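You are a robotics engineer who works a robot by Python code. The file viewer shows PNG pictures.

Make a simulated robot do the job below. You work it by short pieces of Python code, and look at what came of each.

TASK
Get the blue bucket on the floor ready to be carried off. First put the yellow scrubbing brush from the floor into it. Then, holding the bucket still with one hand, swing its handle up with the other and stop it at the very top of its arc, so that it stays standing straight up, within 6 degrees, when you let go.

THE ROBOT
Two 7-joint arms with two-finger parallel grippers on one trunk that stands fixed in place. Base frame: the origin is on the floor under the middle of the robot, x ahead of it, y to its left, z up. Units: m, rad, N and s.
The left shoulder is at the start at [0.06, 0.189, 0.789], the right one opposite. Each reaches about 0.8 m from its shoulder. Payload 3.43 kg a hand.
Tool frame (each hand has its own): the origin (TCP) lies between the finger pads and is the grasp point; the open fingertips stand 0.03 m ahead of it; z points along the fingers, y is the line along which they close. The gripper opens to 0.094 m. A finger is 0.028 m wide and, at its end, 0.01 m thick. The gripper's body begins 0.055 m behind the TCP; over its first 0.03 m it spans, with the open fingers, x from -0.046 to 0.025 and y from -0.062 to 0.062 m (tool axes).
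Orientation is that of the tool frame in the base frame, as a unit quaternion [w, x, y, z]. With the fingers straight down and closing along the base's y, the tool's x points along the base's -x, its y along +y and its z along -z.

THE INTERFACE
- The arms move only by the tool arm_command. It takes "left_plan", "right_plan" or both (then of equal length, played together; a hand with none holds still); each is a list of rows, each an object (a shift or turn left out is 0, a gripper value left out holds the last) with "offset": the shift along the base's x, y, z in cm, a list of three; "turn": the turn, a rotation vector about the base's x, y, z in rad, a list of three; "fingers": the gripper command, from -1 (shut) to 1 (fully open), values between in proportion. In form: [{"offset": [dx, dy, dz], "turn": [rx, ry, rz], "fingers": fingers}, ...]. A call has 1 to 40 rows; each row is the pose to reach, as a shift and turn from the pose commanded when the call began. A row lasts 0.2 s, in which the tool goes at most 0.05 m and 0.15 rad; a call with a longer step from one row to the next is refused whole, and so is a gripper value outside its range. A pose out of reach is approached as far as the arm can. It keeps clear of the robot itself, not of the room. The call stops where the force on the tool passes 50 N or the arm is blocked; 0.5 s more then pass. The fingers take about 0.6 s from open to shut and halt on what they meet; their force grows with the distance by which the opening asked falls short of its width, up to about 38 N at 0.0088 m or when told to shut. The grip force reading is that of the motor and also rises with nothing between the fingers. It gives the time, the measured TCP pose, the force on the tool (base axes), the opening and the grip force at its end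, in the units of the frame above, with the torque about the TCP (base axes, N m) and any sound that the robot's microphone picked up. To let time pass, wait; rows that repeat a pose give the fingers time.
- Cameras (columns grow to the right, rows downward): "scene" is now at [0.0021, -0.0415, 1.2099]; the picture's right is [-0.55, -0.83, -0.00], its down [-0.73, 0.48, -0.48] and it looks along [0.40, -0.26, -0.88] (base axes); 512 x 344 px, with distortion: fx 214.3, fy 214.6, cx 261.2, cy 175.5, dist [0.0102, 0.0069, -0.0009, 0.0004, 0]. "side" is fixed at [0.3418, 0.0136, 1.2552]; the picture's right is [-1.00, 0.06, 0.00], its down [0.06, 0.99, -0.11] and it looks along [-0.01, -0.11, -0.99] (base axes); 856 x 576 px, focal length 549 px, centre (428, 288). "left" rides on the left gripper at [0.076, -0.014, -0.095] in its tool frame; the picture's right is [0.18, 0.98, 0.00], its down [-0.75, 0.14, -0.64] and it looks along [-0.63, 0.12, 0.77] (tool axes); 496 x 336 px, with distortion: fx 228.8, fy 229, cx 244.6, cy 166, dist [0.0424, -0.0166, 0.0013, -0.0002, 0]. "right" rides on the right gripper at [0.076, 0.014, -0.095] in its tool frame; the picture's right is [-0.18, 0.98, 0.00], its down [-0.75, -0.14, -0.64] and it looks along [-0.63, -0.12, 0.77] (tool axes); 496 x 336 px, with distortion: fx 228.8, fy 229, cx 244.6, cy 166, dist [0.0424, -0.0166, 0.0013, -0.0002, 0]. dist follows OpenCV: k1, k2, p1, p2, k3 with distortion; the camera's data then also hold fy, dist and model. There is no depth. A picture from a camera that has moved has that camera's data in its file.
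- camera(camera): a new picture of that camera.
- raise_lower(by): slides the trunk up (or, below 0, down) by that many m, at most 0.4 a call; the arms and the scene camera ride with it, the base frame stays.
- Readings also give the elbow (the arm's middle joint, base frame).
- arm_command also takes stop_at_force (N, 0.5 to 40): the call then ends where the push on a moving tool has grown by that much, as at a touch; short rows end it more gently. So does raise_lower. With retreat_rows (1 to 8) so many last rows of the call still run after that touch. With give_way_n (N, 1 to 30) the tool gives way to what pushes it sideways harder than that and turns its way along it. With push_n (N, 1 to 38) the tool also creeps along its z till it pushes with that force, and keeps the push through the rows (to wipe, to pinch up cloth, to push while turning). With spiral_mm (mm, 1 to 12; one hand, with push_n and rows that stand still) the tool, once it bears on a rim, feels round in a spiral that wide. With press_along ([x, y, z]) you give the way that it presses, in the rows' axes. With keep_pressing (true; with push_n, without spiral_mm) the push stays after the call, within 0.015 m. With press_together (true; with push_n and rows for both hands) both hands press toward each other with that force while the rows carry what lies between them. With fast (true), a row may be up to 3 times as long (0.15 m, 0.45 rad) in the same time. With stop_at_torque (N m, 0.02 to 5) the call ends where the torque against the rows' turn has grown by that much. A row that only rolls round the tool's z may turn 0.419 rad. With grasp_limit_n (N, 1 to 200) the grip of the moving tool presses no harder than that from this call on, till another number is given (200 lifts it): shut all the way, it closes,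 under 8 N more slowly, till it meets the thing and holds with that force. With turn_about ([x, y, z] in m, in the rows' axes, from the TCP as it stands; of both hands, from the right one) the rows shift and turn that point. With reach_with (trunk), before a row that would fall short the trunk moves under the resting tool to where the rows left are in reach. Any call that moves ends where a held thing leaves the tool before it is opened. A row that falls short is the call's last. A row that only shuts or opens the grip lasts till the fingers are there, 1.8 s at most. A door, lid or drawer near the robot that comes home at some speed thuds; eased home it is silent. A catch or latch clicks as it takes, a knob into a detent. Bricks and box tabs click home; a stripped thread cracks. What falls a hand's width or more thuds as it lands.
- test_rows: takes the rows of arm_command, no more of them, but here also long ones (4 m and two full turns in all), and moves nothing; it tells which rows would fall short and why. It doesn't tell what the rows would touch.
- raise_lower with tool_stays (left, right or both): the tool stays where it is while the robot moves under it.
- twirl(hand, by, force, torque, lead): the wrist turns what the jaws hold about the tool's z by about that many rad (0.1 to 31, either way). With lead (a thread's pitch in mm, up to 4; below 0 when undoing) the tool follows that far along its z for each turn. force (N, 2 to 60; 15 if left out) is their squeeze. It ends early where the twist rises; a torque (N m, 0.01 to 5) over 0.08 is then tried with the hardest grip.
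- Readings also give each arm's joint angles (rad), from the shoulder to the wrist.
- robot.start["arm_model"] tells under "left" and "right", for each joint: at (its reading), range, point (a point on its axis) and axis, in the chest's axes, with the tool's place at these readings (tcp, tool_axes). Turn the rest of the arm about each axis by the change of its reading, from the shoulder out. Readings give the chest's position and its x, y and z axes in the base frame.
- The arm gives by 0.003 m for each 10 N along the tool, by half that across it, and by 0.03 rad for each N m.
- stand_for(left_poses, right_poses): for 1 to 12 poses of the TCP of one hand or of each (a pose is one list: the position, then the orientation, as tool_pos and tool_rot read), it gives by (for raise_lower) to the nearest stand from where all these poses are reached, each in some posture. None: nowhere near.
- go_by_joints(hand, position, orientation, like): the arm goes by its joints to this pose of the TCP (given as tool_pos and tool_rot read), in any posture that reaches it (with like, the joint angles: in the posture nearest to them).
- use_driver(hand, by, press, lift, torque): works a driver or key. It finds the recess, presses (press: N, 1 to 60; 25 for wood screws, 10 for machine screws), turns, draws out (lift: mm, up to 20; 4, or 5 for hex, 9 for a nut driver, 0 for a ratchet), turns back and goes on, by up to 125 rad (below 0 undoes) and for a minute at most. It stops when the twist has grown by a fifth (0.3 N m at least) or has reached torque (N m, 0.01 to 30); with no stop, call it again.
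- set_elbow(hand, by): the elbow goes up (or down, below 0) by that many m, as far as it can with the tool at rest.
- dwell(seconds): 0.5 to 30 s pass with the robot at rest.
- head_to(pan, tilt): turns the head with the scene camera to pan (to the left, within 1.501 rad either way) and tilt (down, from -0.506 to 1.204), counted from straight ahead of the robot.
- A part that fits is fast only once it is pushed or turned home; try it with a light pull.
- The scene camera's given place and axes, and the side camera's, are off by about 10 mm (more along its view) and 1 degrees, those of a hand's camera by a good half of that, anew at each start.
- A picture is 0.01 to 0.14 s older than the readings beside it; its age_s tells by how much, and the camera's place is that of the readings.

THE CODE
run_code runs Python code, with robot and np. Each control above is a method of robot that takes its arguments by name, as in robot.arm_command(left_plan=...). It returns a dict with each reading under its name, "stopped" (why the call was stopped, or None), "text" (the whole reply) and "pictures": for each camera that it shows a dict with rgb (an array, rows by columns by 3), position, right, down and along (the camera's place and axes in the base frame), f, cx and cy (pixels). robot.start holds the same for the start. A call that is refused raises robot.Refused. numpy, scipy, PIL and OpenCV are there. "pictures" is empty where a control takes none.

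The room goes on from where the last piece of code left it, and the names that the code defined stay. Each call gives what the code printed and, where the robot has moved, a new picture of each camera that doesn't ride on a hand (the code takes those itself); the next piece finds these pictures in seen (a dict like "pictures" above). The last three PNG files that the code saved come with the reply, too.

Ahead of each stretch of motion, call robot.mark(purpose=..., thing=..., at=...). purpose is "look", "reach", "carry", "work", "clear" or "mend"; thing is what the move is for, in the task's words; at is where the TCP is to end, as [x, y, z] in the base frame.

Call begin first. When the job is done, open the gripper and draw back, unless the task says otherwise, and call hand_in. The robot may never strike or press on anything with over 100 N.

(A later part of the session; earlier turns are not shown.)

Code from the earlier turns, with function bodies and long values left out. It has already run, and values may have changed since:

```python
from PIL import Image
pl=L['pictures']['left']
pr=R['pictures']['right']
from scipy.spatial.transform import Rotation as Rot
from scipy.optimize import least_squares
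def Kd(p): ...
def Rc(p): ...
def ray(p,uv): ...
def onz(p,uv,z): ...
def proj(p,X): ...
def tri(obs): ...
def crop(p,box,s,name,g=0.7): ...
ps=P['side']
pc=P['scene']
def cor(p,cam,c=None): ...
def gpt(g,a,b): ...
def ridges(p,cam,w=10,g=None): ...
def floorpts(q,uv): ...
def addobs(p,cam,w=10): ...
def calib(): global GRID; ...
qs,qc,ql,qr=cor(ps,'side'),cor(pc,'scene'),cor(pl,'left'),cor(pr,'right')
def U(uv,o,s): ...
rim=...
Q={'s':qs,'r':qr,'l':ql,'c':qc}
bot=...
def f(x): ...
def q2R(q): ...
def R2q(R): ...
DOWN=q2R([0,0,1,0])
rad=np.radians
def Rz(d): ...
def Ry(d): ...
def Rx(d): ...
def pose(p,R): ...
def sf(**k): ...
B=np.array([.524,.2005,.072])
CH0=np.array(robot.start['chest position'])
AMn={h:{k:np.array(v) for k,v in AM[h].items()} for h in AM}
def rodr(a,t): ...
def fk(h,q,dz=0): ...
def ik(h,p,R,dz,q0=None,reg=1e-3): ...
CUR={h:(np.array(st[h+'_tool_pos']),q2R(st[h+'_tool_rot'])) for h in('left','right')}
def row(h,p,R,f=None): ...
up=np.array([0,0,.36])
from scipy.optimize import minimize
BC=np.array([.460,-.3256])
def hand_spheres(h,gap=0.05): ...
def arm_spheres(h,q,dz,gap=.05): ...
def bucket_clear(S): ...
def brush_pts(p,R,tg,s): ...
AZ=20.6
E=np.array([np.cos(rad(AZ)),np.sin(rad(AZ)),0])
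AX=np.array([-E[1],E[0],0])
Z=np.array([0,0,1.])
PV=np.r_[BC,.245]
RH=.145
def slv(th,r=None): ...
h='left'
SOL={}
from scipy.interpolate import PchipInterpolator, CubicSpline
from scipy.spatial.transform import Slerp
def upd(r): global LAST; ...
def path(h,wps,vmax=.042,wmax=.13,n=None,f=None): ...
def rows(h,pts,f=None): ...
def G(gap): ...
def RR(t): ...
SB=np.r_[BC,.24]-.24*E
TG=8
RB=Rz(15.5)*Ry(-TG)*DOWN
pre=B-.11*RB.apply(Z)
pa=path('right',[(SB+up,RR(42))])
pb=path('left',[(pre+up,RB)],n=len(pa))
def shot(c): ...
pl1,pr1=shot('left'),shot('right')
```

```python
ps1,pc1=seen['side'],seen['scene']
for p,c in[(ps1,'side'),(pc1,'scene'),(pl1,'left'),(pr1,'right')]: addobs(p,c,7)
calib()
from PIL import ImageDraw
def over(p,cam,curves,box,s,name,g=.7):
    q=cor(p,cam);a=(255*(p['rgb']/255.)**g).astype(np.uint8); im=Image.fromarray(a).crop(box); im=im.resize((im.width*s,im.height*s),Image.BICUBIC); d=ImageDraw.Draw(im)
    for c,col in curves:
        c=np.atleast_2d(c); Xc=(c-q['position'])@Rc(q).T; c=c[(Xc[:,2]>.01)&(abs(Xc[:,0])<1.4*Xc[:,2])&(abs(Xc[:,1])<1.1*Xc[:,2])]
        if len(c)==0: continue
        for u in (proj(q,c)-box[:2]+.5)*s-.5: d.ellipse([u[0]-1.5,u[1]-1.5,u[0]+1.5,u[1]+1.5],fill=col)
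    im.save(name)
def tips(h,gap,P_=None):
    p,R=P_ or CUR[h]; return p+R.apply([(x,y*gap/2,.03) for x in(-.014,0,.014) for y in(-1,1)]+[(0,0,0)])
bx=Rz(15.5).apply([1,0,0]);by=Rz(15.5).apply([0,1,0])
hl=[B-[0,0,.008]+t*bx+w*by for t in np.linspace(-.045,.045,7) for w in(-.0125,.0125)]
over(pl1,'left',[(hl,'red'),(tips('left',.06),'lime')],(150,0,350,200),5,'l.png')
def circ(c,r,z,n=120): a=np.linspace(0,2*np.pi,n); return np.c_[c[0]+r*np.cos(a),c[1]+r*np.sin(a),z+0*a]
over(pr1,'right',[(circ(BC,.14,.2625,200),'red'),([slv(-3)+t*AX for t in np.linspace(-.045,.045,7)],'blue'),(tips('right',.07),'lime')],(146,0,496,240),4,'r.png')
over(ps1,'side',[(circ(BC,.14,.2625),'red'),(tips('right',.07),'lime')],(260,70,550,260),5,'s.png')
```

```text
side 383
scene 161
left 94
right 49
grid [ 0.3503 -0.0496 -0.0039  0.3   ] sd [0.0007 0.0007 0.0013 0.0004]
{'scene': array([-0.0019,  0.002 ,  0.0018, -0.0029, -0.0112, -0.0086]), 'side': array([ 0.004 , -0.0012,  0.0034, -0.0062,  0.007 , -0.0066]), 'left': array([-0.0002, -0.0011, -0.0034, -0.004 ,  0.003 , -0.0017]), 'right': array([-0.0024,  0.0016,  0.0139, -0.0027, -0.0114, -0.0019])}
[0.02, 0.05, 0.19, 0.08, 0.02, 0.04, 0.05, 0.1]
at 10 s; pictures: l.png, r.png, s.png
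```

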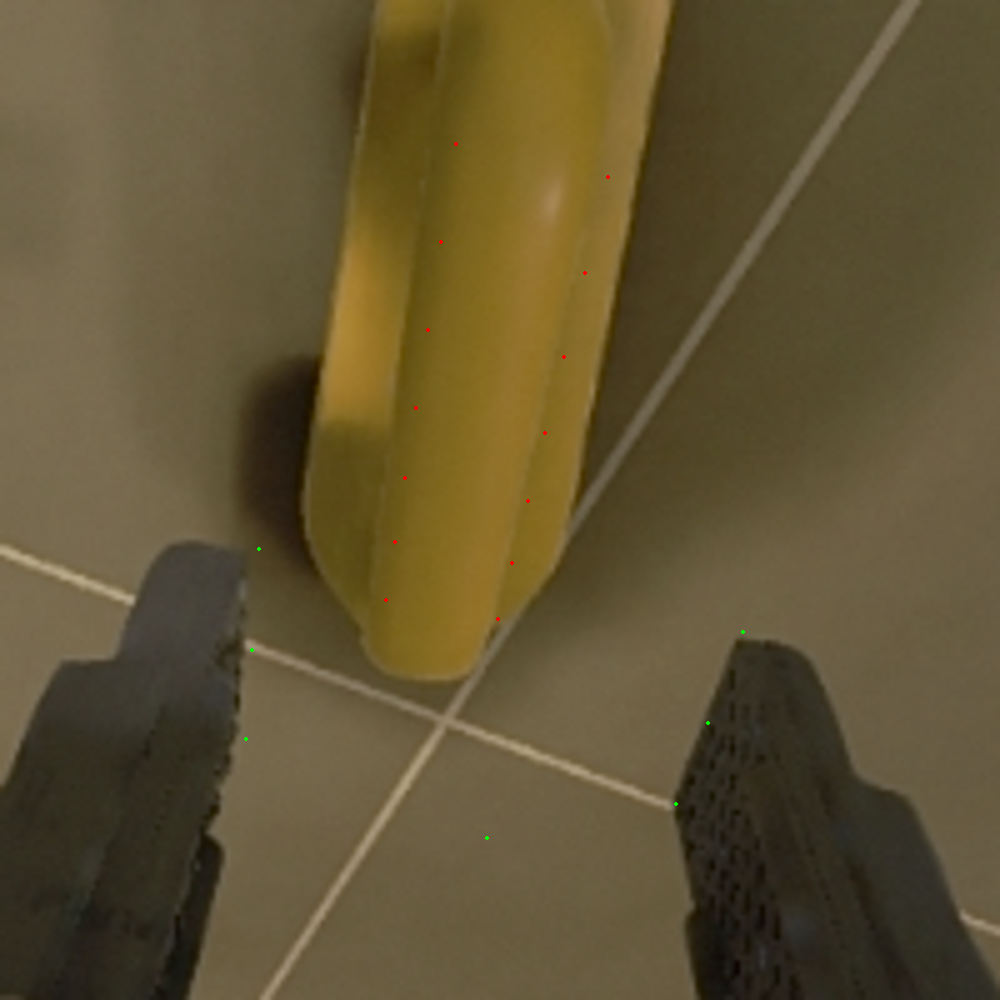

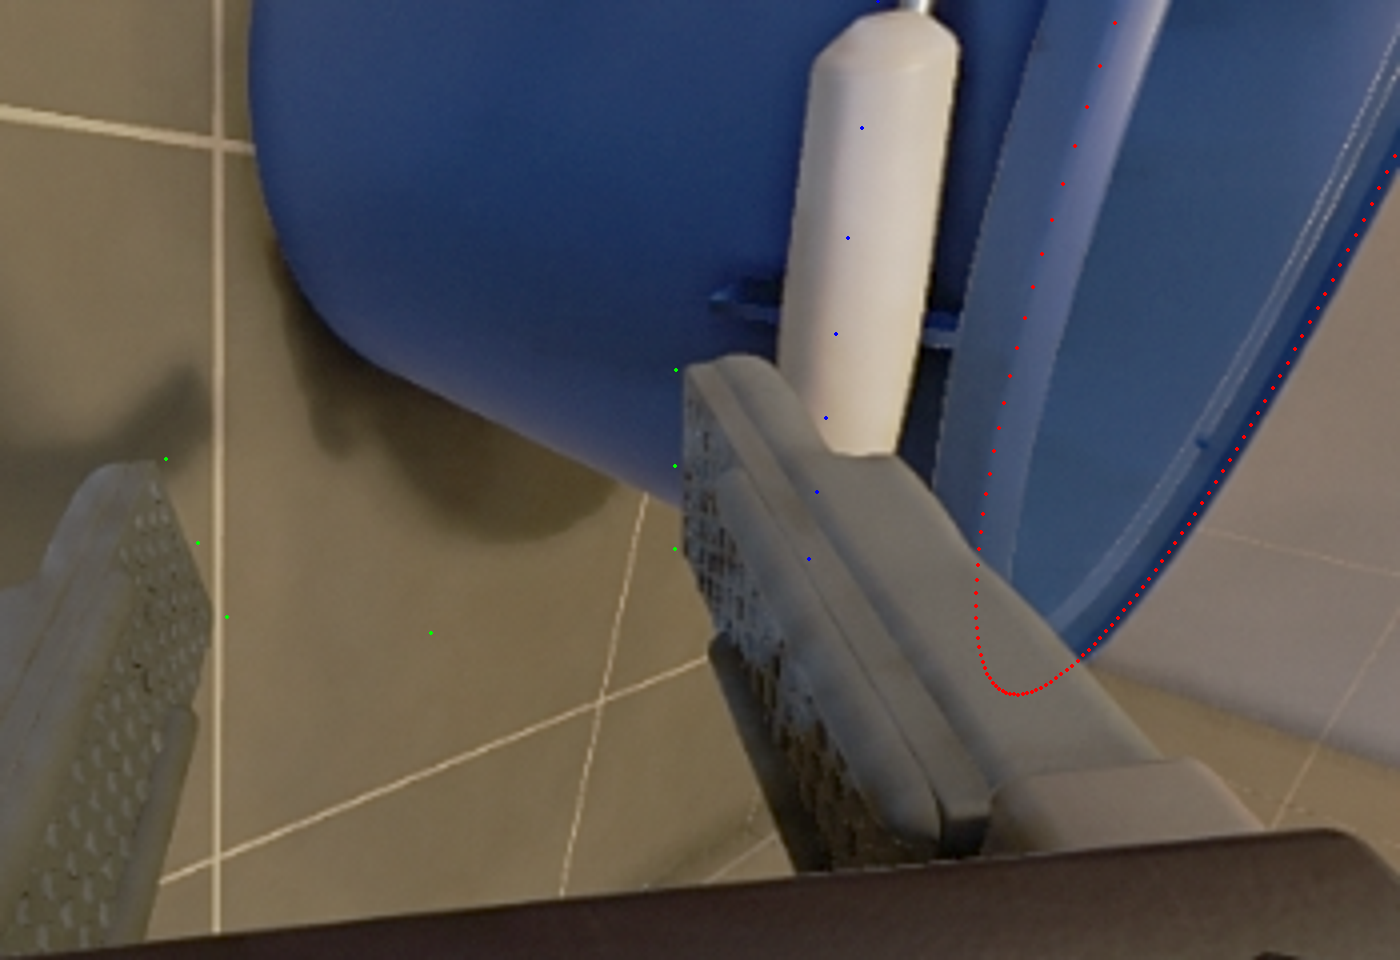

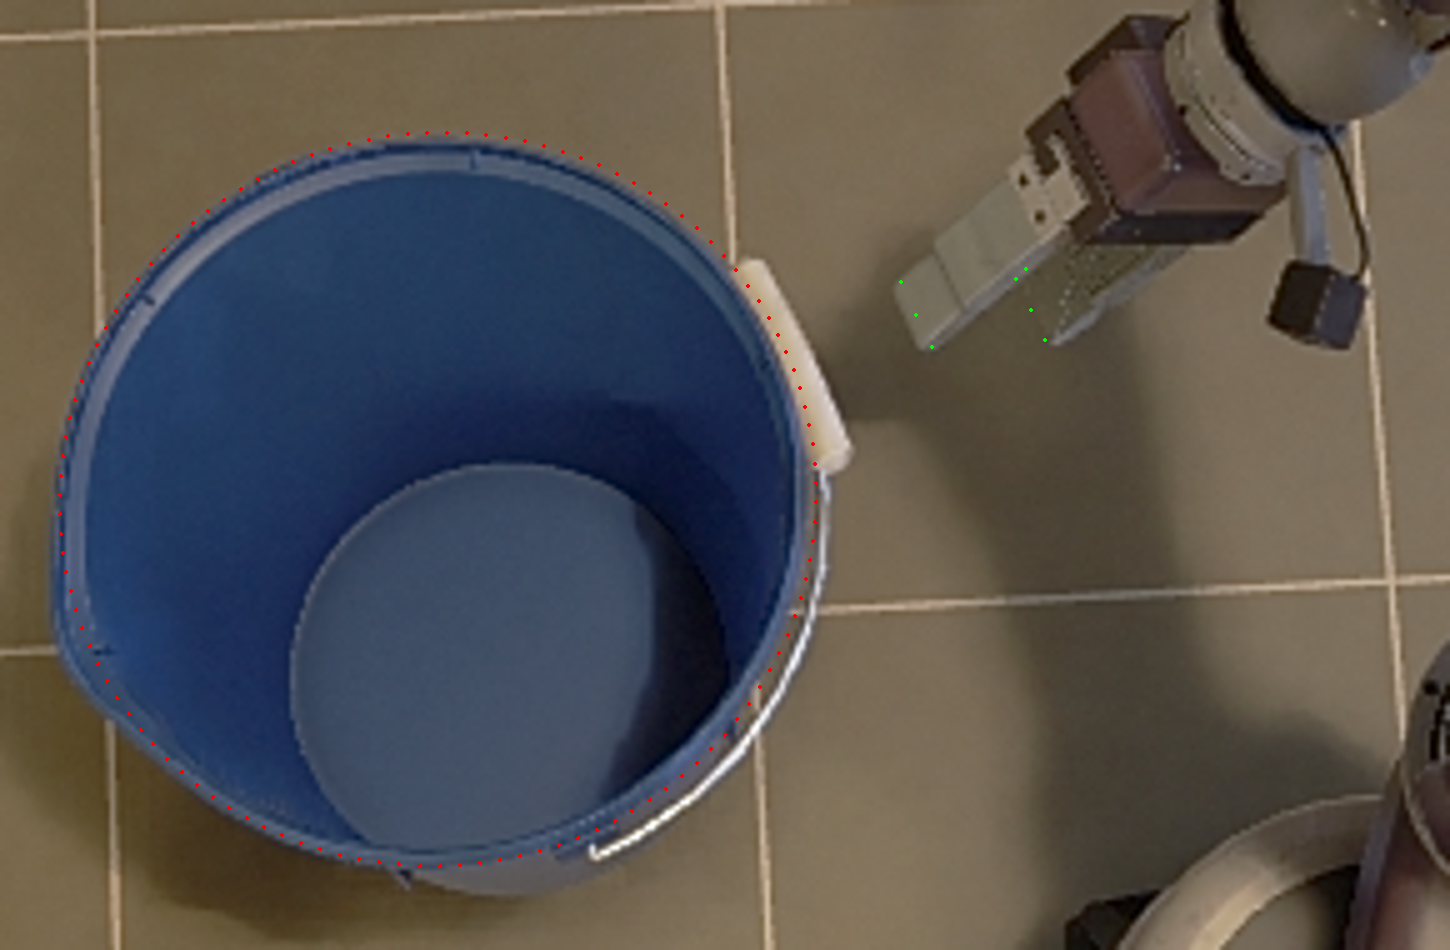

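```python
def refresh():
    global qs,qc,ql,qr,qs1,qc1,ql1,qr1,Q
    qs,qc,ql,qr=cor(ps,'side'),cor(pc,'scene'),cor(pl,'left'),cor(pr,'right')
    qs1,qc1,ql1,qr1=cor(ps1,'side'),cor(pc1,'scene'),cor(pl1,'left'),cor(pr1,'right')
    Q={'s':qs,'r':qr,'l':ql,'c':qc,'s1':qs1,'r1':qr1}
refresh()
rim['s1']=[U(u,(260,70),5) for u in[(250,828),(320,855),(400,870),(480,868),(550,850),(440,138),(290,165),(600,175),(100,345)]]
bot['s1']=[U(u,(260,70),5) for u in[(291,680),(320,570),(400,490),(510,462),(620,492),(724,660),(320,790),(360,836)]]
def f(x): return [np.linalg.norm(onz(Q[k],u,x[2])[:2]-x[:2])-x[3] for k in rim for u in rim[k]]
s=least_squares(f,[.45,-.33,.25,.135],loss='soft_l1',f_scale=.001);print(s.x,s.fun)
def f(x): return [np.linalg.norm(onz(Q[k],u,x[2])[:2]-x[:2])-x[3] for k in bot for u in bot[k]]
s=least_squares(f,[.45,-.33,.01,.1]);print(s.x,s.fun)
for z in(.055,.06,.065,.07):
  a=np.array([onz(qs,U(u,(285,395),9),z) for u in[(490,370),(525,470)]]);b=np.array([onz(ql,U(u,(295,40),12),z) for u in[(368,530),(485,530)]]);c=np.array([onz(ql1,U(u,(150,0),5),z) for u in[(414,250),(570,270),(380,540),(502,560)]])
  print(z,(a-B)@by,(b-B)@by,(c-B)@by,(c-B)@bx)
print('tip',tri([(qs,U((166,508),(285,395),9)),(ql,U((315,825),(295,40),12)),(qr,U((415,843),(446,30),12))]))
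print('foot',tri([(ql,U((290,737),(295,40),12)),(qr,U((385,780),(446,30),12))]),tri([(ql,U((352,265),(295,40),12)),(qr,U((455,268),(446,30),12))]))
print('ends',[(onz(qs,U(u,(285,395),9),.035)-B)@bx for u in[(166,508),(820,295)]])
```

```text
[ 0.4626 -0.3256  0.2596  0.1405] [-0.0033 -0.0003  0.0005 -0.0003  0.0002  0.0006  0.0012  0.0006 -0.0008
 -0.0007 -0.0007  0.0001 -0.0017  0.0005  0.0006  0.0002  0.0003 -0.0016
 -0.0022  0.0007 -0.0009 -0.0003  0.0007  0.0006  0.0005 -0.0005  0.0003
  0.0015 -0.0001 -0.0005 -0.     -0.0023  0.0009  0.0008  0.0012  0.0002
  0.0055 -0.0046  0.0006  0.0003  0.0007  0.0009  0.0002 -0.0011 -0.0004
 -0.0014 -0.0026]
[ 0.4637 -0.3261  0.0032  0.1013] [-0.002   0.0007 -0.0001  0.0009 -0.0003 -0.0024 -0.      0.0004  0.0004
 -0.0017 -0.0005 -0.0004  0.0021  0.0007  0.0002  0.0013 -0.0008 -0.0003
  0.0007  0.0004  0.0001 -0.0006  0.0007  0.0004]
0.055 [-0.0134  0.0112] [-0.0092  0.0189] [-0.0169  0.011  -0.0156  0.0114] [-0.0243 -0.0264  0.0363  0.0359]
0.06 [-0.0139  0.0106] [-0.0109  0.017 ] [-0.0169  0.0104 -0.0156  0.0108] [-0.0263 -0.0284  0.0329  0.0325]
0.065 [-0.0144  0.01  ] [-0.0125  0.0152] [-0.0168  0.0098 -0.0156  0.0102] [-0.0283 -0.0303  0.0295  0.0291]
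0.07 [-0.0149  0.0094] [-0.0141  0.0134] [-0.0168  0.0092 -0.0156  0.0095] [-0.0303 -0.0322  0.0261  0.0257]
tip (array([0.6112, 0.2196, 0.0318]), [0.0007, 0.0015, 0.0011])
foot (array([0.5892, 0.2023, 0.0359]), [0.0006, 0.0006]) (array([0.4769, 0.1715, 0.0336]), [0.0001, 0.0001])
ends [np.float64(0.08796697421448162), np.float64(-0.0757456809105463)]
at 10 s; pictures: none, as the robot has not moved
```

```python
BC=np.array([.463,-.3258]); PV=np.r_[BC,.245]
B=B-.003*by; B[2]=.073
robot.mark(purpose='reach',thing='yellow scrubbing brush',at=[float(v) for v in B])
pa=path('left',[(B,RB)],vmax=.03)
rw=rows('left',pa)+[row('left',B,RB,-1)]
upd(robot.arm_command(left_plan=rw,grasp_limit_n=30))
pl2=shot('left');crop(pl2,(0,0,496,336),2,'l.png')
```

```text
t: 13.1
left_tool_pos: [0.5235, 0.1976, 0.0686]
left_tool_rot: [0.067, -0.134, 0.989, 0.011]
left_ft_force: [-0.6, 0.2, -0.2]
left_wrist_torque: [0.0, -0.06, -0.03]
left_finger_gap: 0.0302
left_grip_force: 29.9
left_joint angles: [0.002, 0.986, 0.45, 1.279, -0.127, 0.295, 0.386]
left_elbow: [0.3531, 0.1898, 0.5062]
right_tool_pos: [0.2345, -0.4091, 0.2404]
right_tool_rot: [0.204, 0.53, 0.768, 0.296]
right_ft_force: [0.7, -0.6, 0.2]
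right_wrist_torque: [0.0, 0.0, 0.01]
right_finger_gap: 0.07
right_grip_force: 0.0
right_joint angles: [1.403, -0.014, 1.065, 1.763, 1.066, 0.85, -1.136]
right_elbow: [0.0829, -0.3426, 0.6371]
left joints allow a turn about the tool's z of: [3.316, -2.618]
trunk travel left (down, up): [-0.001, 0.989]
chest position: [-0.0005, -0.0017, 0.4318]
chest axes: [[1.0, 0.0, -0.0013], [0.0, 1.0, 0.0007], [0.0013, -0.0007, 1.0]]
head pan, tilt: [-0.583, 1.068]
at 13 s; pictures: scene, side, l.png
```

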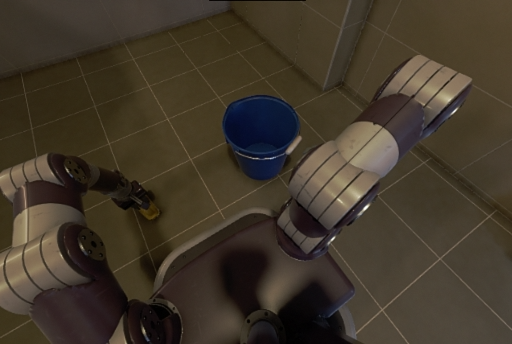

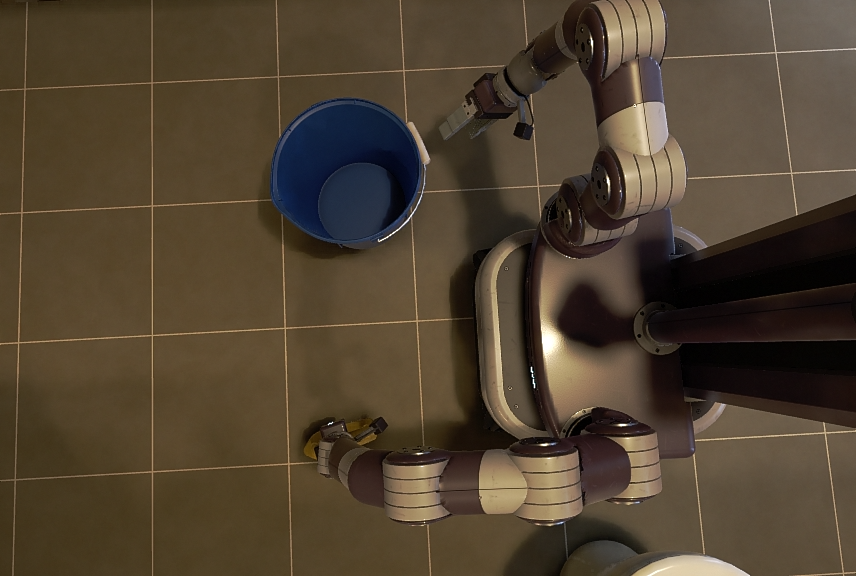

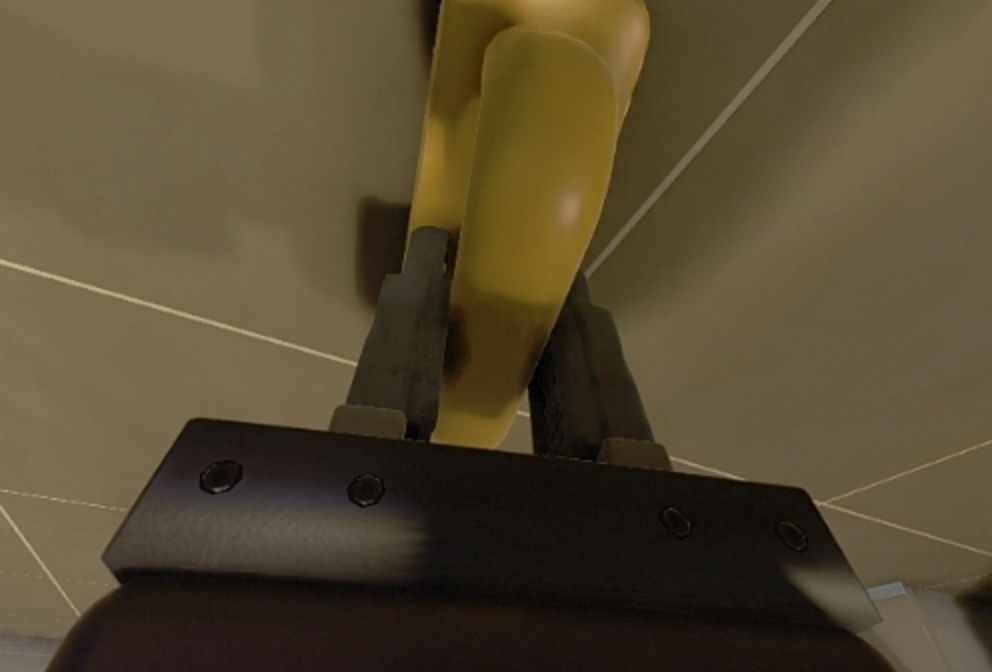

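```python
BR=np.array([(x,y,z) for x,y in[(.089,0),(.05,.033),(.05,-.033),(-.07,.027),(-.07,-.027),(-.076,0)] for z in(-.069,-.033)])
DZ=-.355; CH0[0]=0.0
h='left';yaw=80
def con(x):
    q=x[:7];p,R,J=fk(h,q,DZ);b=brush_pts(p,R,TG,0)
    return np.r_[bucket_clear(arm_spheres(h,q,DZ))-x[7],.1+.115*b[:,2]-np.linalg.norm(b[:,:2]-BC,axis=1)-.008,.015-b[:,2].min(),b[:,2]-.004,.587-np.linalg.norm(J[5]-J[1]),rad(yaw)-np.arctan2(-R[1,0],-R[0,0])]
s=minimize(lambda x:-x[7],SOL[10,0,80],constraints={'type':'ineq','fun':con},bounds=[tuple(r) for r in AMn[h]['range']]+[(-1,1)],method='SLSQP')
pF,RF,J=fk(h,s.x[:7],DZ);print(s.x,pF,RF,brush_pts(pF,RF,TG,0)[::2]);RF=Rot.from_matrix(RF)
def lean(R,t): return Rz(-52)*Ry(-t)*Rz(52)*R
def check(h,pts,dz,brush=False,gap=.05):
    q=LAST[h+'_joint angles']
    for p,R in pts:
        q,e=ik(h,p,R,dz,q);J=fk(h,q,dz)[2]; b=brush_pts(p,R.as_matrix(),TG,0)
        print(p.round(3),q.round(2),round(e,4),'d',np.linalg.norm(J[5]-J[1]).round(3),'arm',bucket_clear(arm_spheres(h,q,dz,gap)).min().round(3),('brush',float(bucket_clear(np.c_[b,0*b[:,0]]).min().round(3))) if brush else '')
def mid(R1,R2,t): return Slerp([0,1],Rot.concatenate([R1,R2]))(t)
Rtop=lean(RF,13)
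wps=[(np.array([.52,.15,.19]),mid(RB,Rtop,.12)),(np.array([.50,-.10,.385]),mid(RB,Rtop,.68)),(np.array([.48,-.25,.395]),Rtop),(np.r_[pF[:2],.31],lean(RF,8)),(np.r_[pF[:2],.18],lean(RF,2))]
pa=path('left',wps);check('left',pa,DZ,True)
print(robot.test_rows(left_plan=rows('left',pa)+[row('left',pF,RF)])['text'])
```

```text
[-0.864   1.6562 -0.2141  0.6495  0.1711  0.6131  2.1929  0.018 ] [ 0.4721 -0.326   0.1159] [[-0.162  -0.9657  0.2029]
 [-0.9186  0.0724 -0.3885]
 [ 0.3605 -0.2493 -0.8988]] [[ 0.5012 -0.2853  0.015 ]
 [ 0.462  -0.3162  0.0256]
 [ 0.5257 -0.321   0.042 ]
 [ 0.4451 -0.4193  0.0849]
 [ 0.4973 -0.4233  0.0984]
 [ 0.4701 -0.4264  0.0945]]
[0.523 0.195 0.078] [-0.    0.97  0.45  1.29 -0.12  0.31  0.39] 0.0 d 0.463 arm 0.33 ('brush', 0.368)
[0.523 0.19  0.098] [-0.01  0.91  0.44  1.33 -0.08  0.33  0.38] 0.0 d 0.457 arm 0.319 ('brush', 0.359)
[0.522 0.18  0.126] [-0.02  0.84  0.44  1.38 -0.03  0.36  0.37] 0.0 d 0.45 arm 0.305 ('brush', 0.345)
[0.521 0.165 0.162] [-0.04  0.75  0.42  1.43  0.03  0.42  0.38] 0.0 d 0.443 arm 0.286 ('brush', 0.322)
[0.52  0.148 0.193] [-0.07  0.68  0.4   1.46  0.09  0.48  0.41] 0.0 d 0.439 arm 0.27 ('brush', 0.295)
[0.518 0.127 0.223] [-0.1   0.62  0.37  1.49  0.14  0.54  0.45] 0.0 d 0.438 arm 0.254 ('brush', 0.262)
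[0.517 0.102 0.254] [-0.14  0.57  0.35  1.5   0.19  0.6   0.52] 0.0 d 0.438 arm 0.239 ('brush', 0.226)
[0.515 0.074 0.284] [-0.18  0.53  0.32  1.5   0.23  0.66  0.61] 0.0 d 0.442 arm 0.224 ('brush', 0.186)
[0.512 0.043 0.312] [-0.23  0.49  0.29  1.5   0.28  0.71  0.72] 0.0 d 0.447 arm 0.196 ('brush', 0.147)
[0.51  0.01  0.338] [-0.29  0.47  0.26  1.48  0.32  0.74  0.84] 0.0 d 0.453 arm 0.171 ('brush', 0.113)
[ 0.507 -0.025  0.359] [-0.34  0.47  0.23  1.46  0.36  0.76  0.96] 0.0 d 0.46 arm 0.152 ('brush', 0.093)
[ 0.504 -0.059  0.375] [-0.4   0.47  0.21  1.44  0.39  0.75  1.09] 0.0 d 0.466 arm 0.138 ('brush', 0.085)
[ 0.501 -0.094  0.384] [-0.46  0.48  0.2   1.42  0.42  0.72  1.22] 0.0 d 0.471 arm 0.12 ('brush', 0.08)
[ 0.496 -0.13   0.388] [-0.53  0.49  0.19  1.41  0.46  0.66  1.35] 0.0 d 0.474 arm 0.1 ('brush', 0.079)
[ 0.491 -0.171  0.392] [-0.6   0.51  0.19  1.39  0.5   0.57  1.5 ] 0.0 d 0.477 arm 0.087 ('brush', 0.044)
[ 0.485 -0.211  0.394] [-0.67  0.55  0.18  1.36  0.5   0.49  1.67] 0.0 d 0.483 arm 0.089 ('brush', 0.035)
[ 0.48  -0.246  0.395] [-0.74  0.62  0.14  1.3   0.43  0.46  1.85] 0.0 d 0.496 arm 0.104 ('brush', 0.033)
[ 0.477 -0.279  0.383] [-0.79  0.72  0.11  1.2   0.33  0.48  2.  ] 0.0 d 0.516 arm 0.116 ('brush', 0.044)
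[ 0.474 -0.31   0.351] [-0.84  0.87  0.07  1.07  0.24  0.52  2.11] 0.0 d 0.536 arm 0.094 ('brush', 0.055)
[ 0.472 -0.326  0.314] [-0.86  0.99  0.05  0.97  0.2   0.55  2.16] 0.0 d 0.549 arm 0.069 ('brush', 0.043)
[ 0.472 -0.326  0.28 ] [-0.86  1.06  0.06  0.94  0.2   0.54  2.16] 0.0 d 0.552 arm 0.048 ('brush', 0.027)
[ 0.472 -0.326  0.242] [-0.86  1.14  0.06  0.89  0.2   0.53  2.16] 0.0 d 0.557 arm 0.031 ('brush', 0.022)
[ 0.472 -0.326  0.212] [-0.86  1.22  0.05  0.83  0.2   0.54  2.16] 0.0 d 0.563 arm 0.026 ('brush', 0.018)
[ 0.472 -0.326  0.191] [-0.86  1.29  0.04  0.79  0.19  0.55  2.17] 0.0 d 0.567 arm 0.024 ('brush', 0.016)
[ 0.472 -0.326  0.18 ] [-0.86  1.32  0.03  0.76  0.19  0.56  2.17] 0.0 d 0.57 arm 0.024 ('brush', 0.015)
every row is in reach
at 13 s; pictures: scene, side
```

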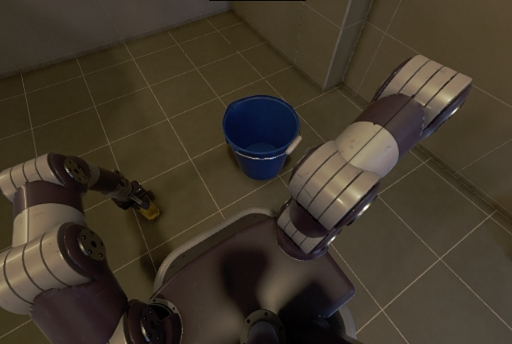

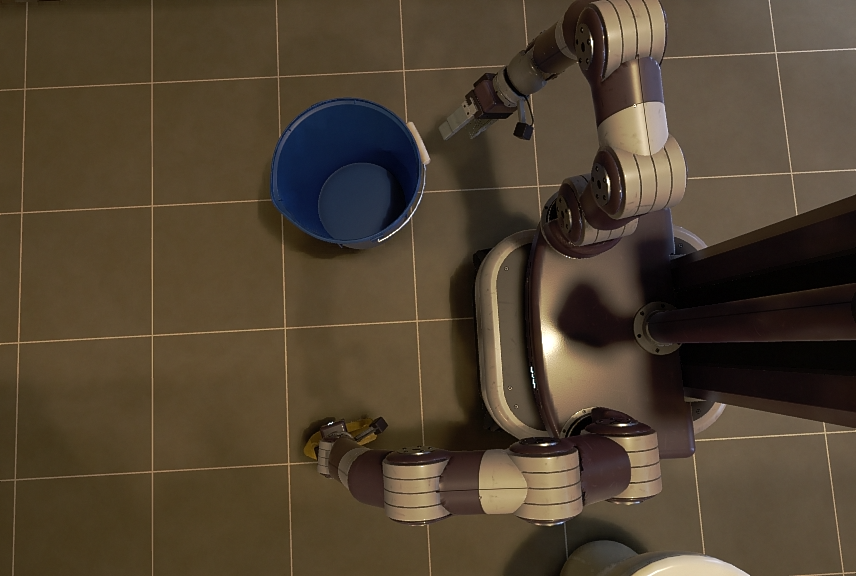

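```python
robot.mark(purpose='carry',thing='yellow scrubbing brush',at=[float(v) for v in pF])
wps[-1]=(np.array([.470,-.324,.18]),lean(RF,1)); wps[-2]=(np.array([.471,-.324,.31]),lean(RF,8))
pa=path('left',wps)
upd(robot.arm_command(left_plan=rows('left',pa)))
pl3=shot('left');pr3=shot('right');crop(pl3,(0,0,496,336),2,'l.png')
ps3=shot('side');pc3=shot('scene')
crop(ps3,(250,70,480,300),4,'s.png');crop(pc3,(150,60,330,200),6,'c.png')
```

```text
t: 18.6
left_tool_pos: [0.4719, -0.3254, 0.1827]
left_tool_rot: [-0.052, -0.644, 0.73, -0.225]
left_ft_force: [0.3, -0.5, -1.6]
left_wrist_torque: [0.04, 0.01, -0.02]
left_finger_gap: 0.03
left_grip_force: 29.2
left_joint angles: [-0.864, 1.302, 0.054, 0.747, 0.173, 0.586, 2.189]
left_elbow: [0.2649, -0.0532, 0.4736]
right_tool_pos: [0.2345, -0.4092, 0.2402]
right_tool_rot: [0.204, 0.53, 0.768, 0.296]
right_ft_force: [0.1, 0.7, -0.1]
right_wrist_torque: [0.03, 0.01, 0.0]
right_finger_gap: 0.07
right_grip_force: 0.0
right_joint angles: [1.401, -0.016, 1.065, 1.765, 1.068, 0.848, -1.136]
right_elbow: [0.0829, -0.3426, 0.6371]
left joints allow a turn about the tool's z of: [5.236, -0.698]
trunk travel left (down, up): [-0.001, 0.989]
chest position: [0.0011, -0.0006, 0.4304]
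chest axes: [[1.0, 0.0, -0.001], [0.0, 1.0, 0.0021], [0.001, -0.0021, 1.0]]
head pan, tilt: [-0.583, 1.068]
at 19 s; pictures: scene, side, l.png, s.png, c.png
```

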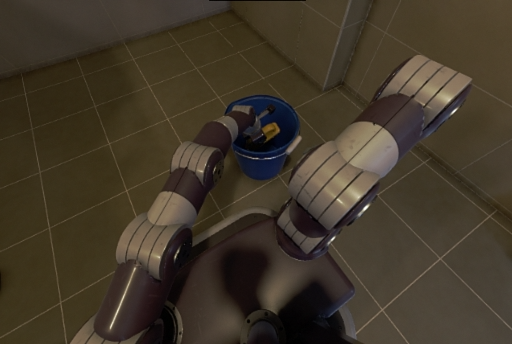

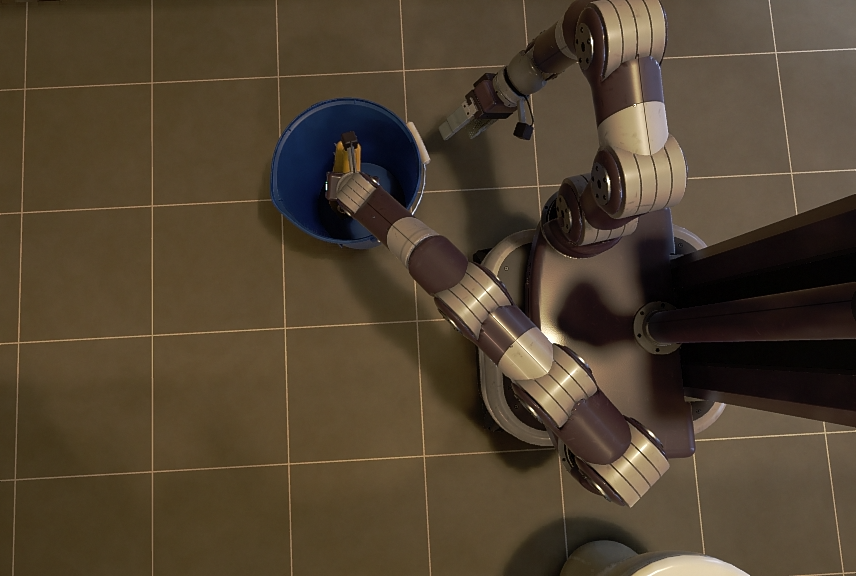

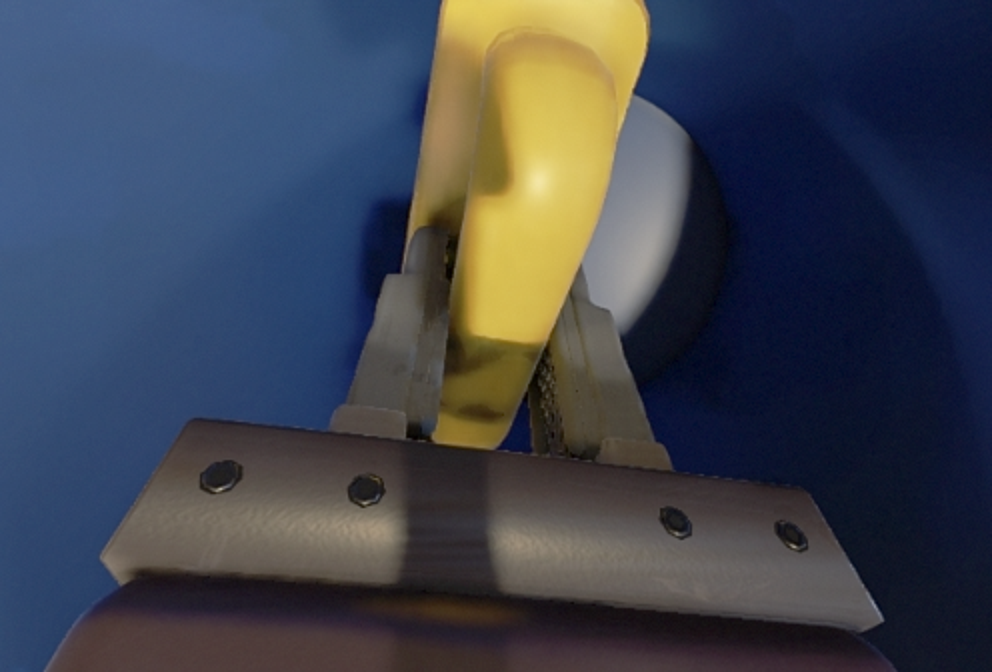

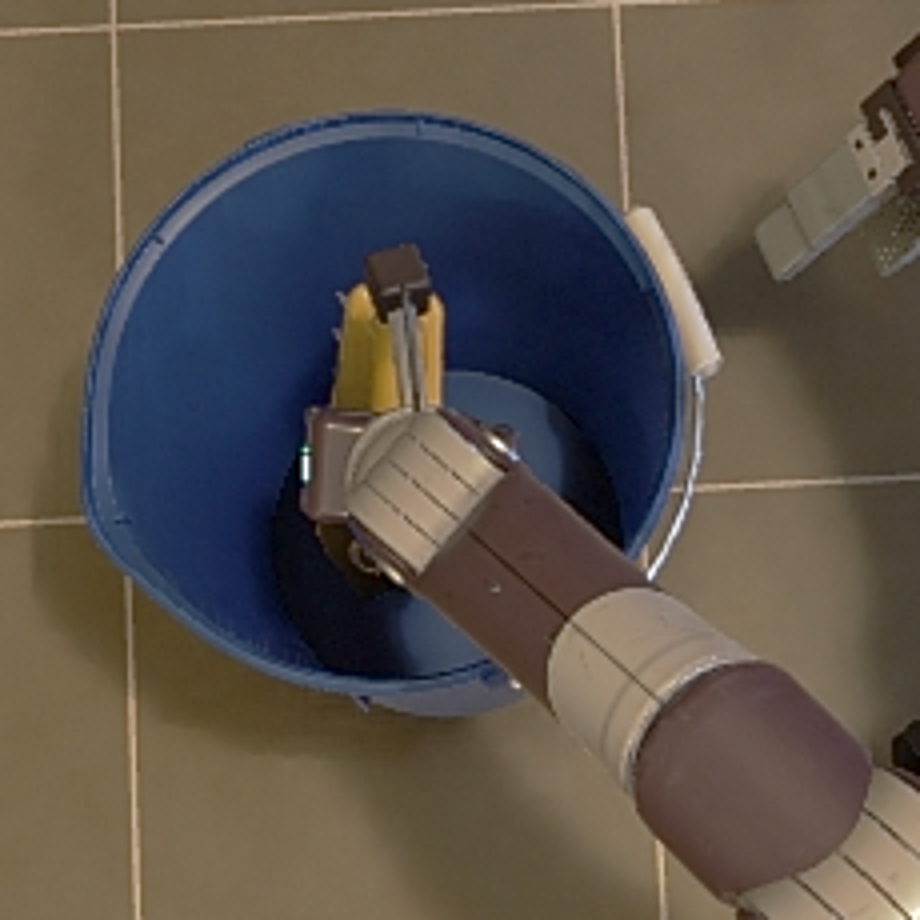

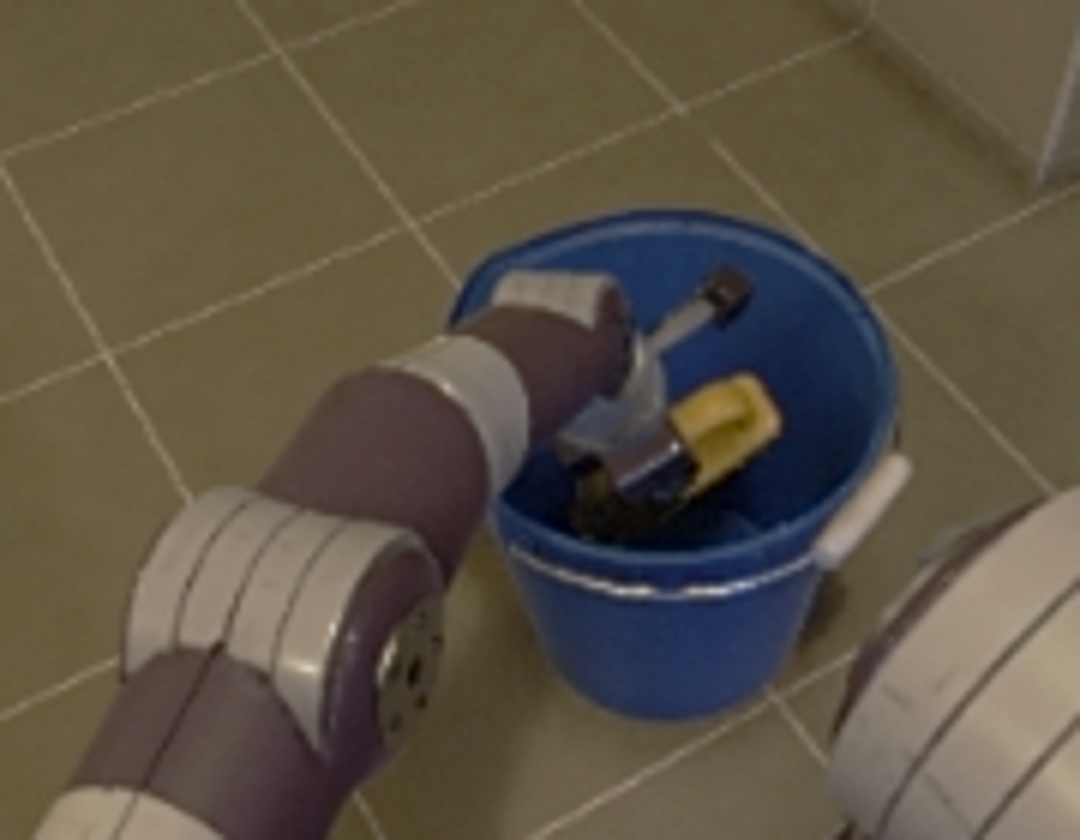

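```python
pF2=np.array([.469,-.324,.109]); RF2=lean(RF,-1)
pa=path('left',[(pF2,RF2)],vmax=.02);check('left',pa,DZ,True)
t_=robot.test_rows(left_plan=rows('left',pa))['text'];print(t_)
if t_.startswith('every'):
    upd(robot.arm_command(left_plan=rows('left',pa),stop_at_force=3))
    pl4=shot('left');crop(pl4,(0,0,496,336),2,'l.png')
    ps3=shot('side');pc3=shot('scene')
    crop(ps3,(250,70,480,300),4,'s.png');crop(pc3,(150,60,330,200),6,'c.png')
```

```text
[ 0.472 -0.325  0.178] [-0.86  1.34  0.04  0.71  0.17  0.6   2.2 ] 0.0 d 0.573 arm 0.024 ('brush', 0.016)
[ 0.471 -0.325  0.169] [-0.87  1.36  0.03  0.7   0.17  0.6   2.2 ] 0.0 d 0.575 arm 0.023 ('brush', 0.015)
[ 0.471 -0.325  0.155] [-0.87  1.41  0.03  0.66  0.17  0.6   2.2 ] 0.0 d 0.577 arm 0.021 ('brush', 0.014)
[ 0.47  -0.325  0.137] [-0.87  1.47  0.01  0.62  0.17  0.61  2.2 ] 0.0 d 0.581 arm 0.018 ('brush', 0.012)
[ 0.47  -0.324  0.123] [-0.87  1.53 -0.01  0.57  0.16  0.63  2.2 ] 0.0 d 0.584 arm 0.017 ('brush', 0.011)
[ 0.469 -0.324  0.114] [-0.87  1.58 -0.03  0.53  0.16  0.64  2.2 ] 0.0 d 0.587 arm 0.015 ('brush', 0.009)
[ 0.469 -0.324  0.109] [-0.87  1.6  -0.04  0.51  0.16  0.65  2.21] 0.0 d 0.588 arm 0.013 ('brush', 0.004)
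every row is in reach
t: 22.1
left_tool_pos: [0.469, -0.3223, 0.1086]
left_tool_rot: [-0.052, -0.647, 0.731, -0.211]
left_ft_force: [0.0, -0.1, -1.3]
left_wrist_torque: [-0.01, 0.0, 0.02]
left_finger_gap: 0.03
left_grip_force: 29.0
left_joint angles: [-0.866, 1.553, -0.009, 0.557, 0.166, 0.616, 2.199]
left_elbow: [0.2664, -0.0533, 0.404]
right_tool_pos: [0.2345, -0.4092, 0.2402]
right_tool_rot: [0.204, 0.53, 0.768, 0.296]
right_ft_force: [1.1, -1.3, 0.2]
right_wrist_torque: [-0.02, 0.02, 0.0]
right_finger_gap: 0.07
right_grip_force: 0.1
right_joint angles: [1.401, -0.016, 1.065, 1.765, 1.068, 0.848, -1.136]
right_elbow: [0.0829, -0.3426, 0.6371]
left joints allow a turn about the tool's z of: [5.236, -0.698]
trunk travel left (down, up): [-0.001, 0.989]
chest position: [0.0011, -0.0006, 0.4303]
chest axes: [[1.0, 0.0, -0.001], [0.0, 1.0, 0.0022], [0.001, -0.0022, 1.0]]
head pan, tilt: [-0.583, 1.068]
at 22 s; pictures: scene, side, l.png, s.png, c.png
```

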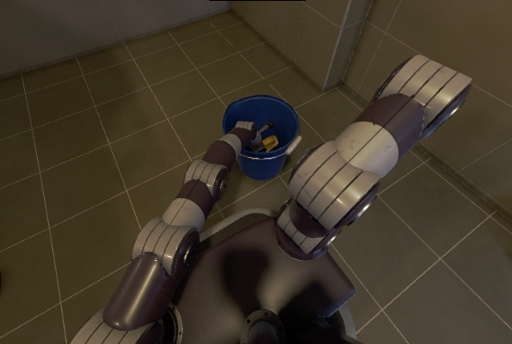

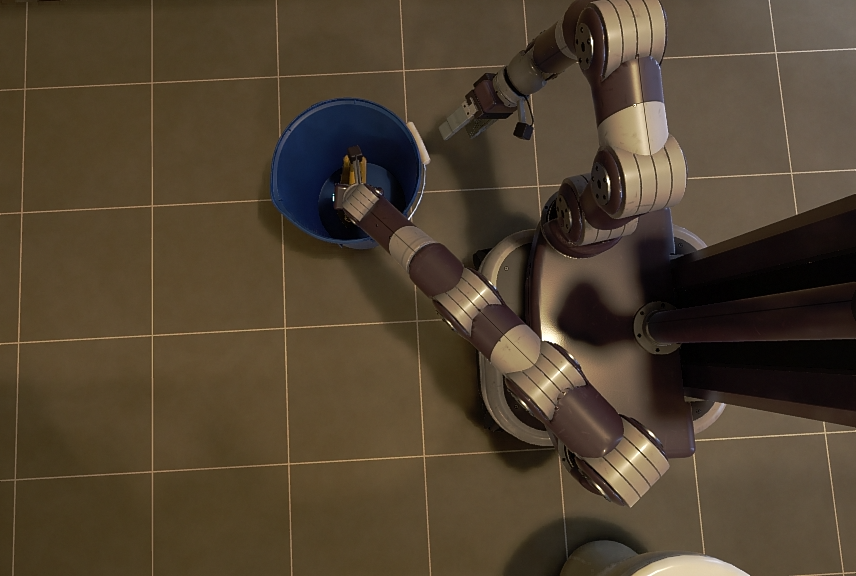

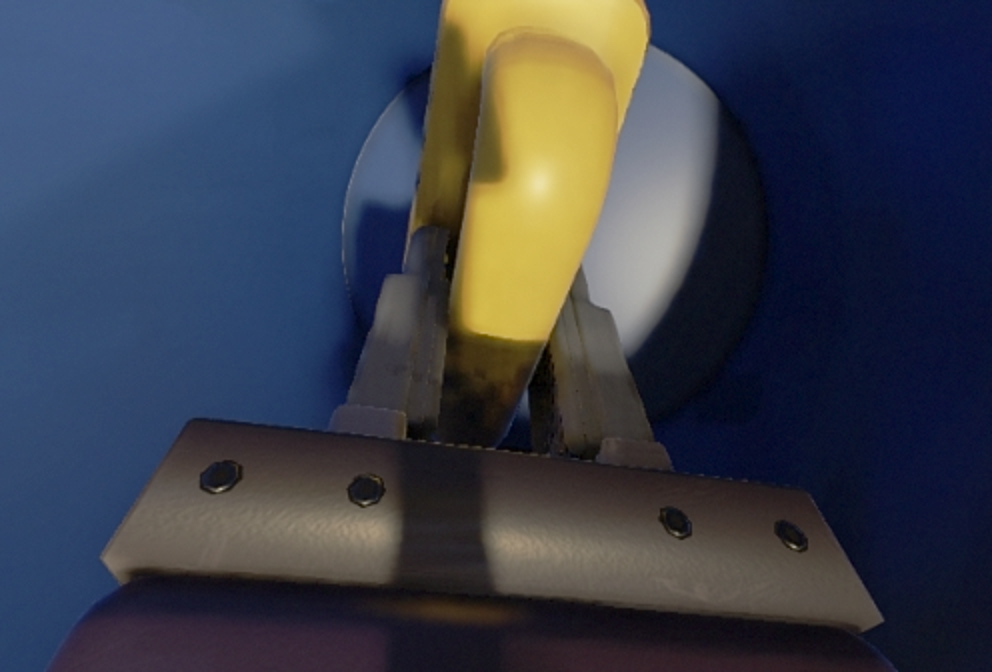

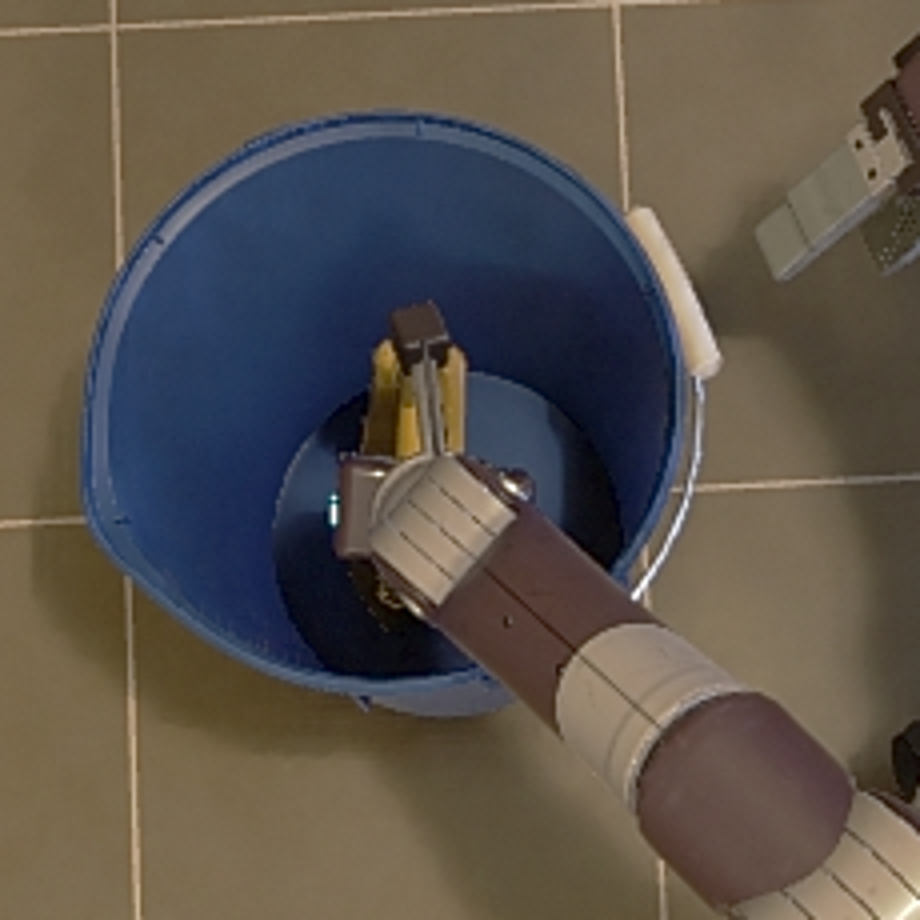

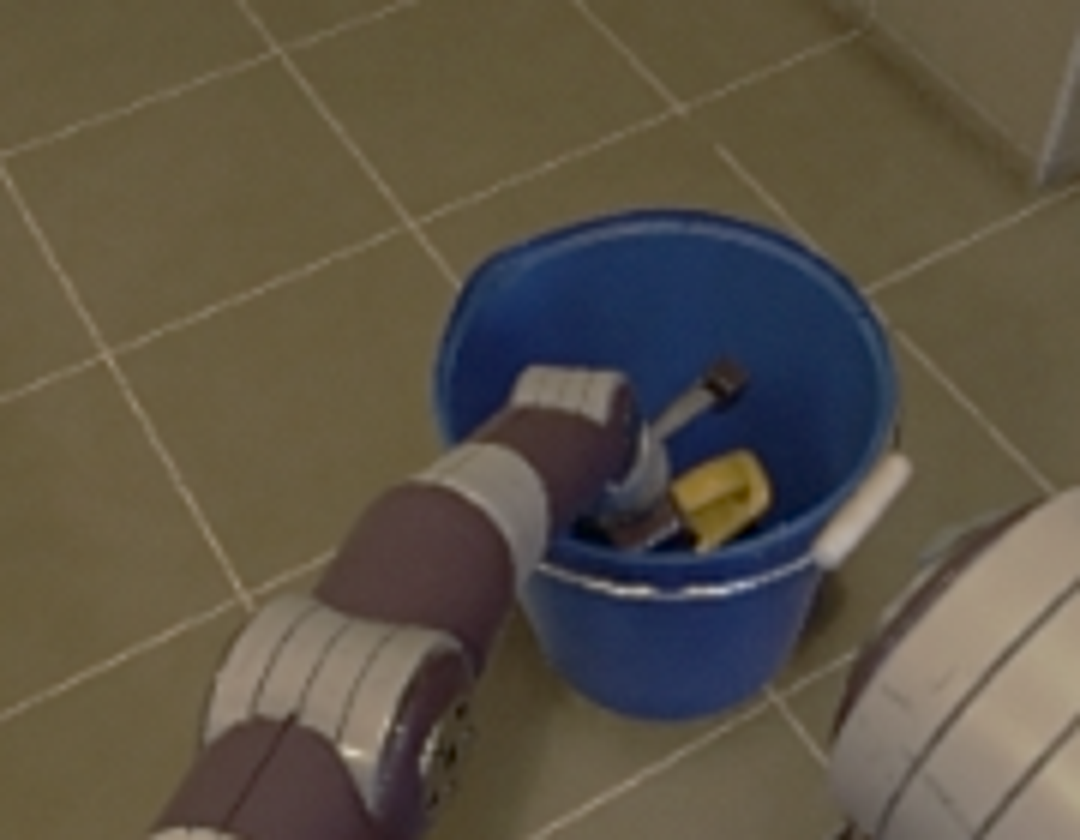

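```python
robot.mark(purpose='clear',thing='yellow scrubbing brush',at=[.469,-.322,.209])
upd(robot.arm_command(left_plan=[{'fingers':G(.05)}]))
pl5=shot('left');crop(pl5,(0,0,496,336),2,'l0.png')
upd(robot.raise_lower(by=.10))
pl6=shot('left');pr6=shot('right');crop(pl6,(0,0,496,336),2,'l.png');crop(pr6,(0,0,496,336),2,'r.png')
```

```text
t: 22.8
left_tool_pos: [0.4687, -0.3224, 0.1087]
left_tool_rot: [-0.053, -0.647, 0.732, -0.209]
left_ft_force: [0.5, 0.2, 0.1]
left_mean force: [-0.2, 0.09, -0.19]
left_wrist_torque: [0.0, -0.02, 0.0]
left_finger_gap: 0.0498
left_grip_force: 0.1
left_joint angles: [-0.866, 1.555, -0.009, 0.557, 0.164, 0.62, 2.201]
left_elbow: [0.2664, -0.0533, 0.404]
right_tool_pos: [0.2345, -0.4092, 0.2402]
right_tool_rot: [0.204, 0.53, 0.768, 0.296]
right_ft_force: [0.8, 0.2, 0.3]
right_mean force: [0.15, -0.05, 0.02]
right_wrist_torque: [-0.01, 0.01, -0.02]
right_finger_gap: 0.07
right_grip_force: 0.1
right_joint angles: [1.401, -0.016, 1.065, 1.765, 1.068, 0.848, -1.136]
right_elbow: [0.0829, -0.3426, 0.6371]
left joints allow a turn about the tool's z of: [5.236, -0.698]
trunk travel left (down, up): [-0.001, 0.989]
chest position: [0.0011, -0.0006, 0.4304]
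chest axes: [[1.0, 0.0, -0.0009], [0.0, 1.0, 0.0021], [0.0009, -0.0021, 1.0]]
head pan, tilt: [-0.583, 1.068]
t: 24.6
left_tool_pos: [0.4674, -0.3228, 0.207]
left_tool_rot: [-0.053, -0.647, 0.732, -0.209]
left_ft_force: [-0.2, 0.3, 0.6]
left_wrist_torque: [0.02, 0.02, 0.03]
left_finger_gap: 0.0498
left_grip_force: 0.0
left_joint angles: [-0.867, 1.553, -0.03, 0.585, 0.166, 0.613, 2.201]
left_elbow: [0.2658, -0.0537, 0.506]
right_tool_pos: [0.2338, -0.4094, 0.3398]
right_tool_rot: [0.203, 0.531, 0.768, 0.295]
right_ft_force: [-0.4, -0.3, -0.4]
right_wrist_torque: [0.02, -0.01, -0.01]
right_finger_gap: 0.07
right_grip_force: 0.1
right_joint angles: [1.403, -0.007, 1.038, 1.782, 1.066, 0.848, -1.136]
right_elbow: [0.0878, -0.3403, 0.7391]
trunk travel left (down, up): [-0.101, 0.889]
chest position: [0.0016, -0.0021, 0.527]
chest axes: [[1.0, 0.0, -0.0009], [0.0, 1.0, 0.0021], [0.0009, -0.0021, 1.0]]
head pan, tilt: [-0.583, 1.068]
at 25 s; pictures: scene, side, l0.png, l.png, r.png
```

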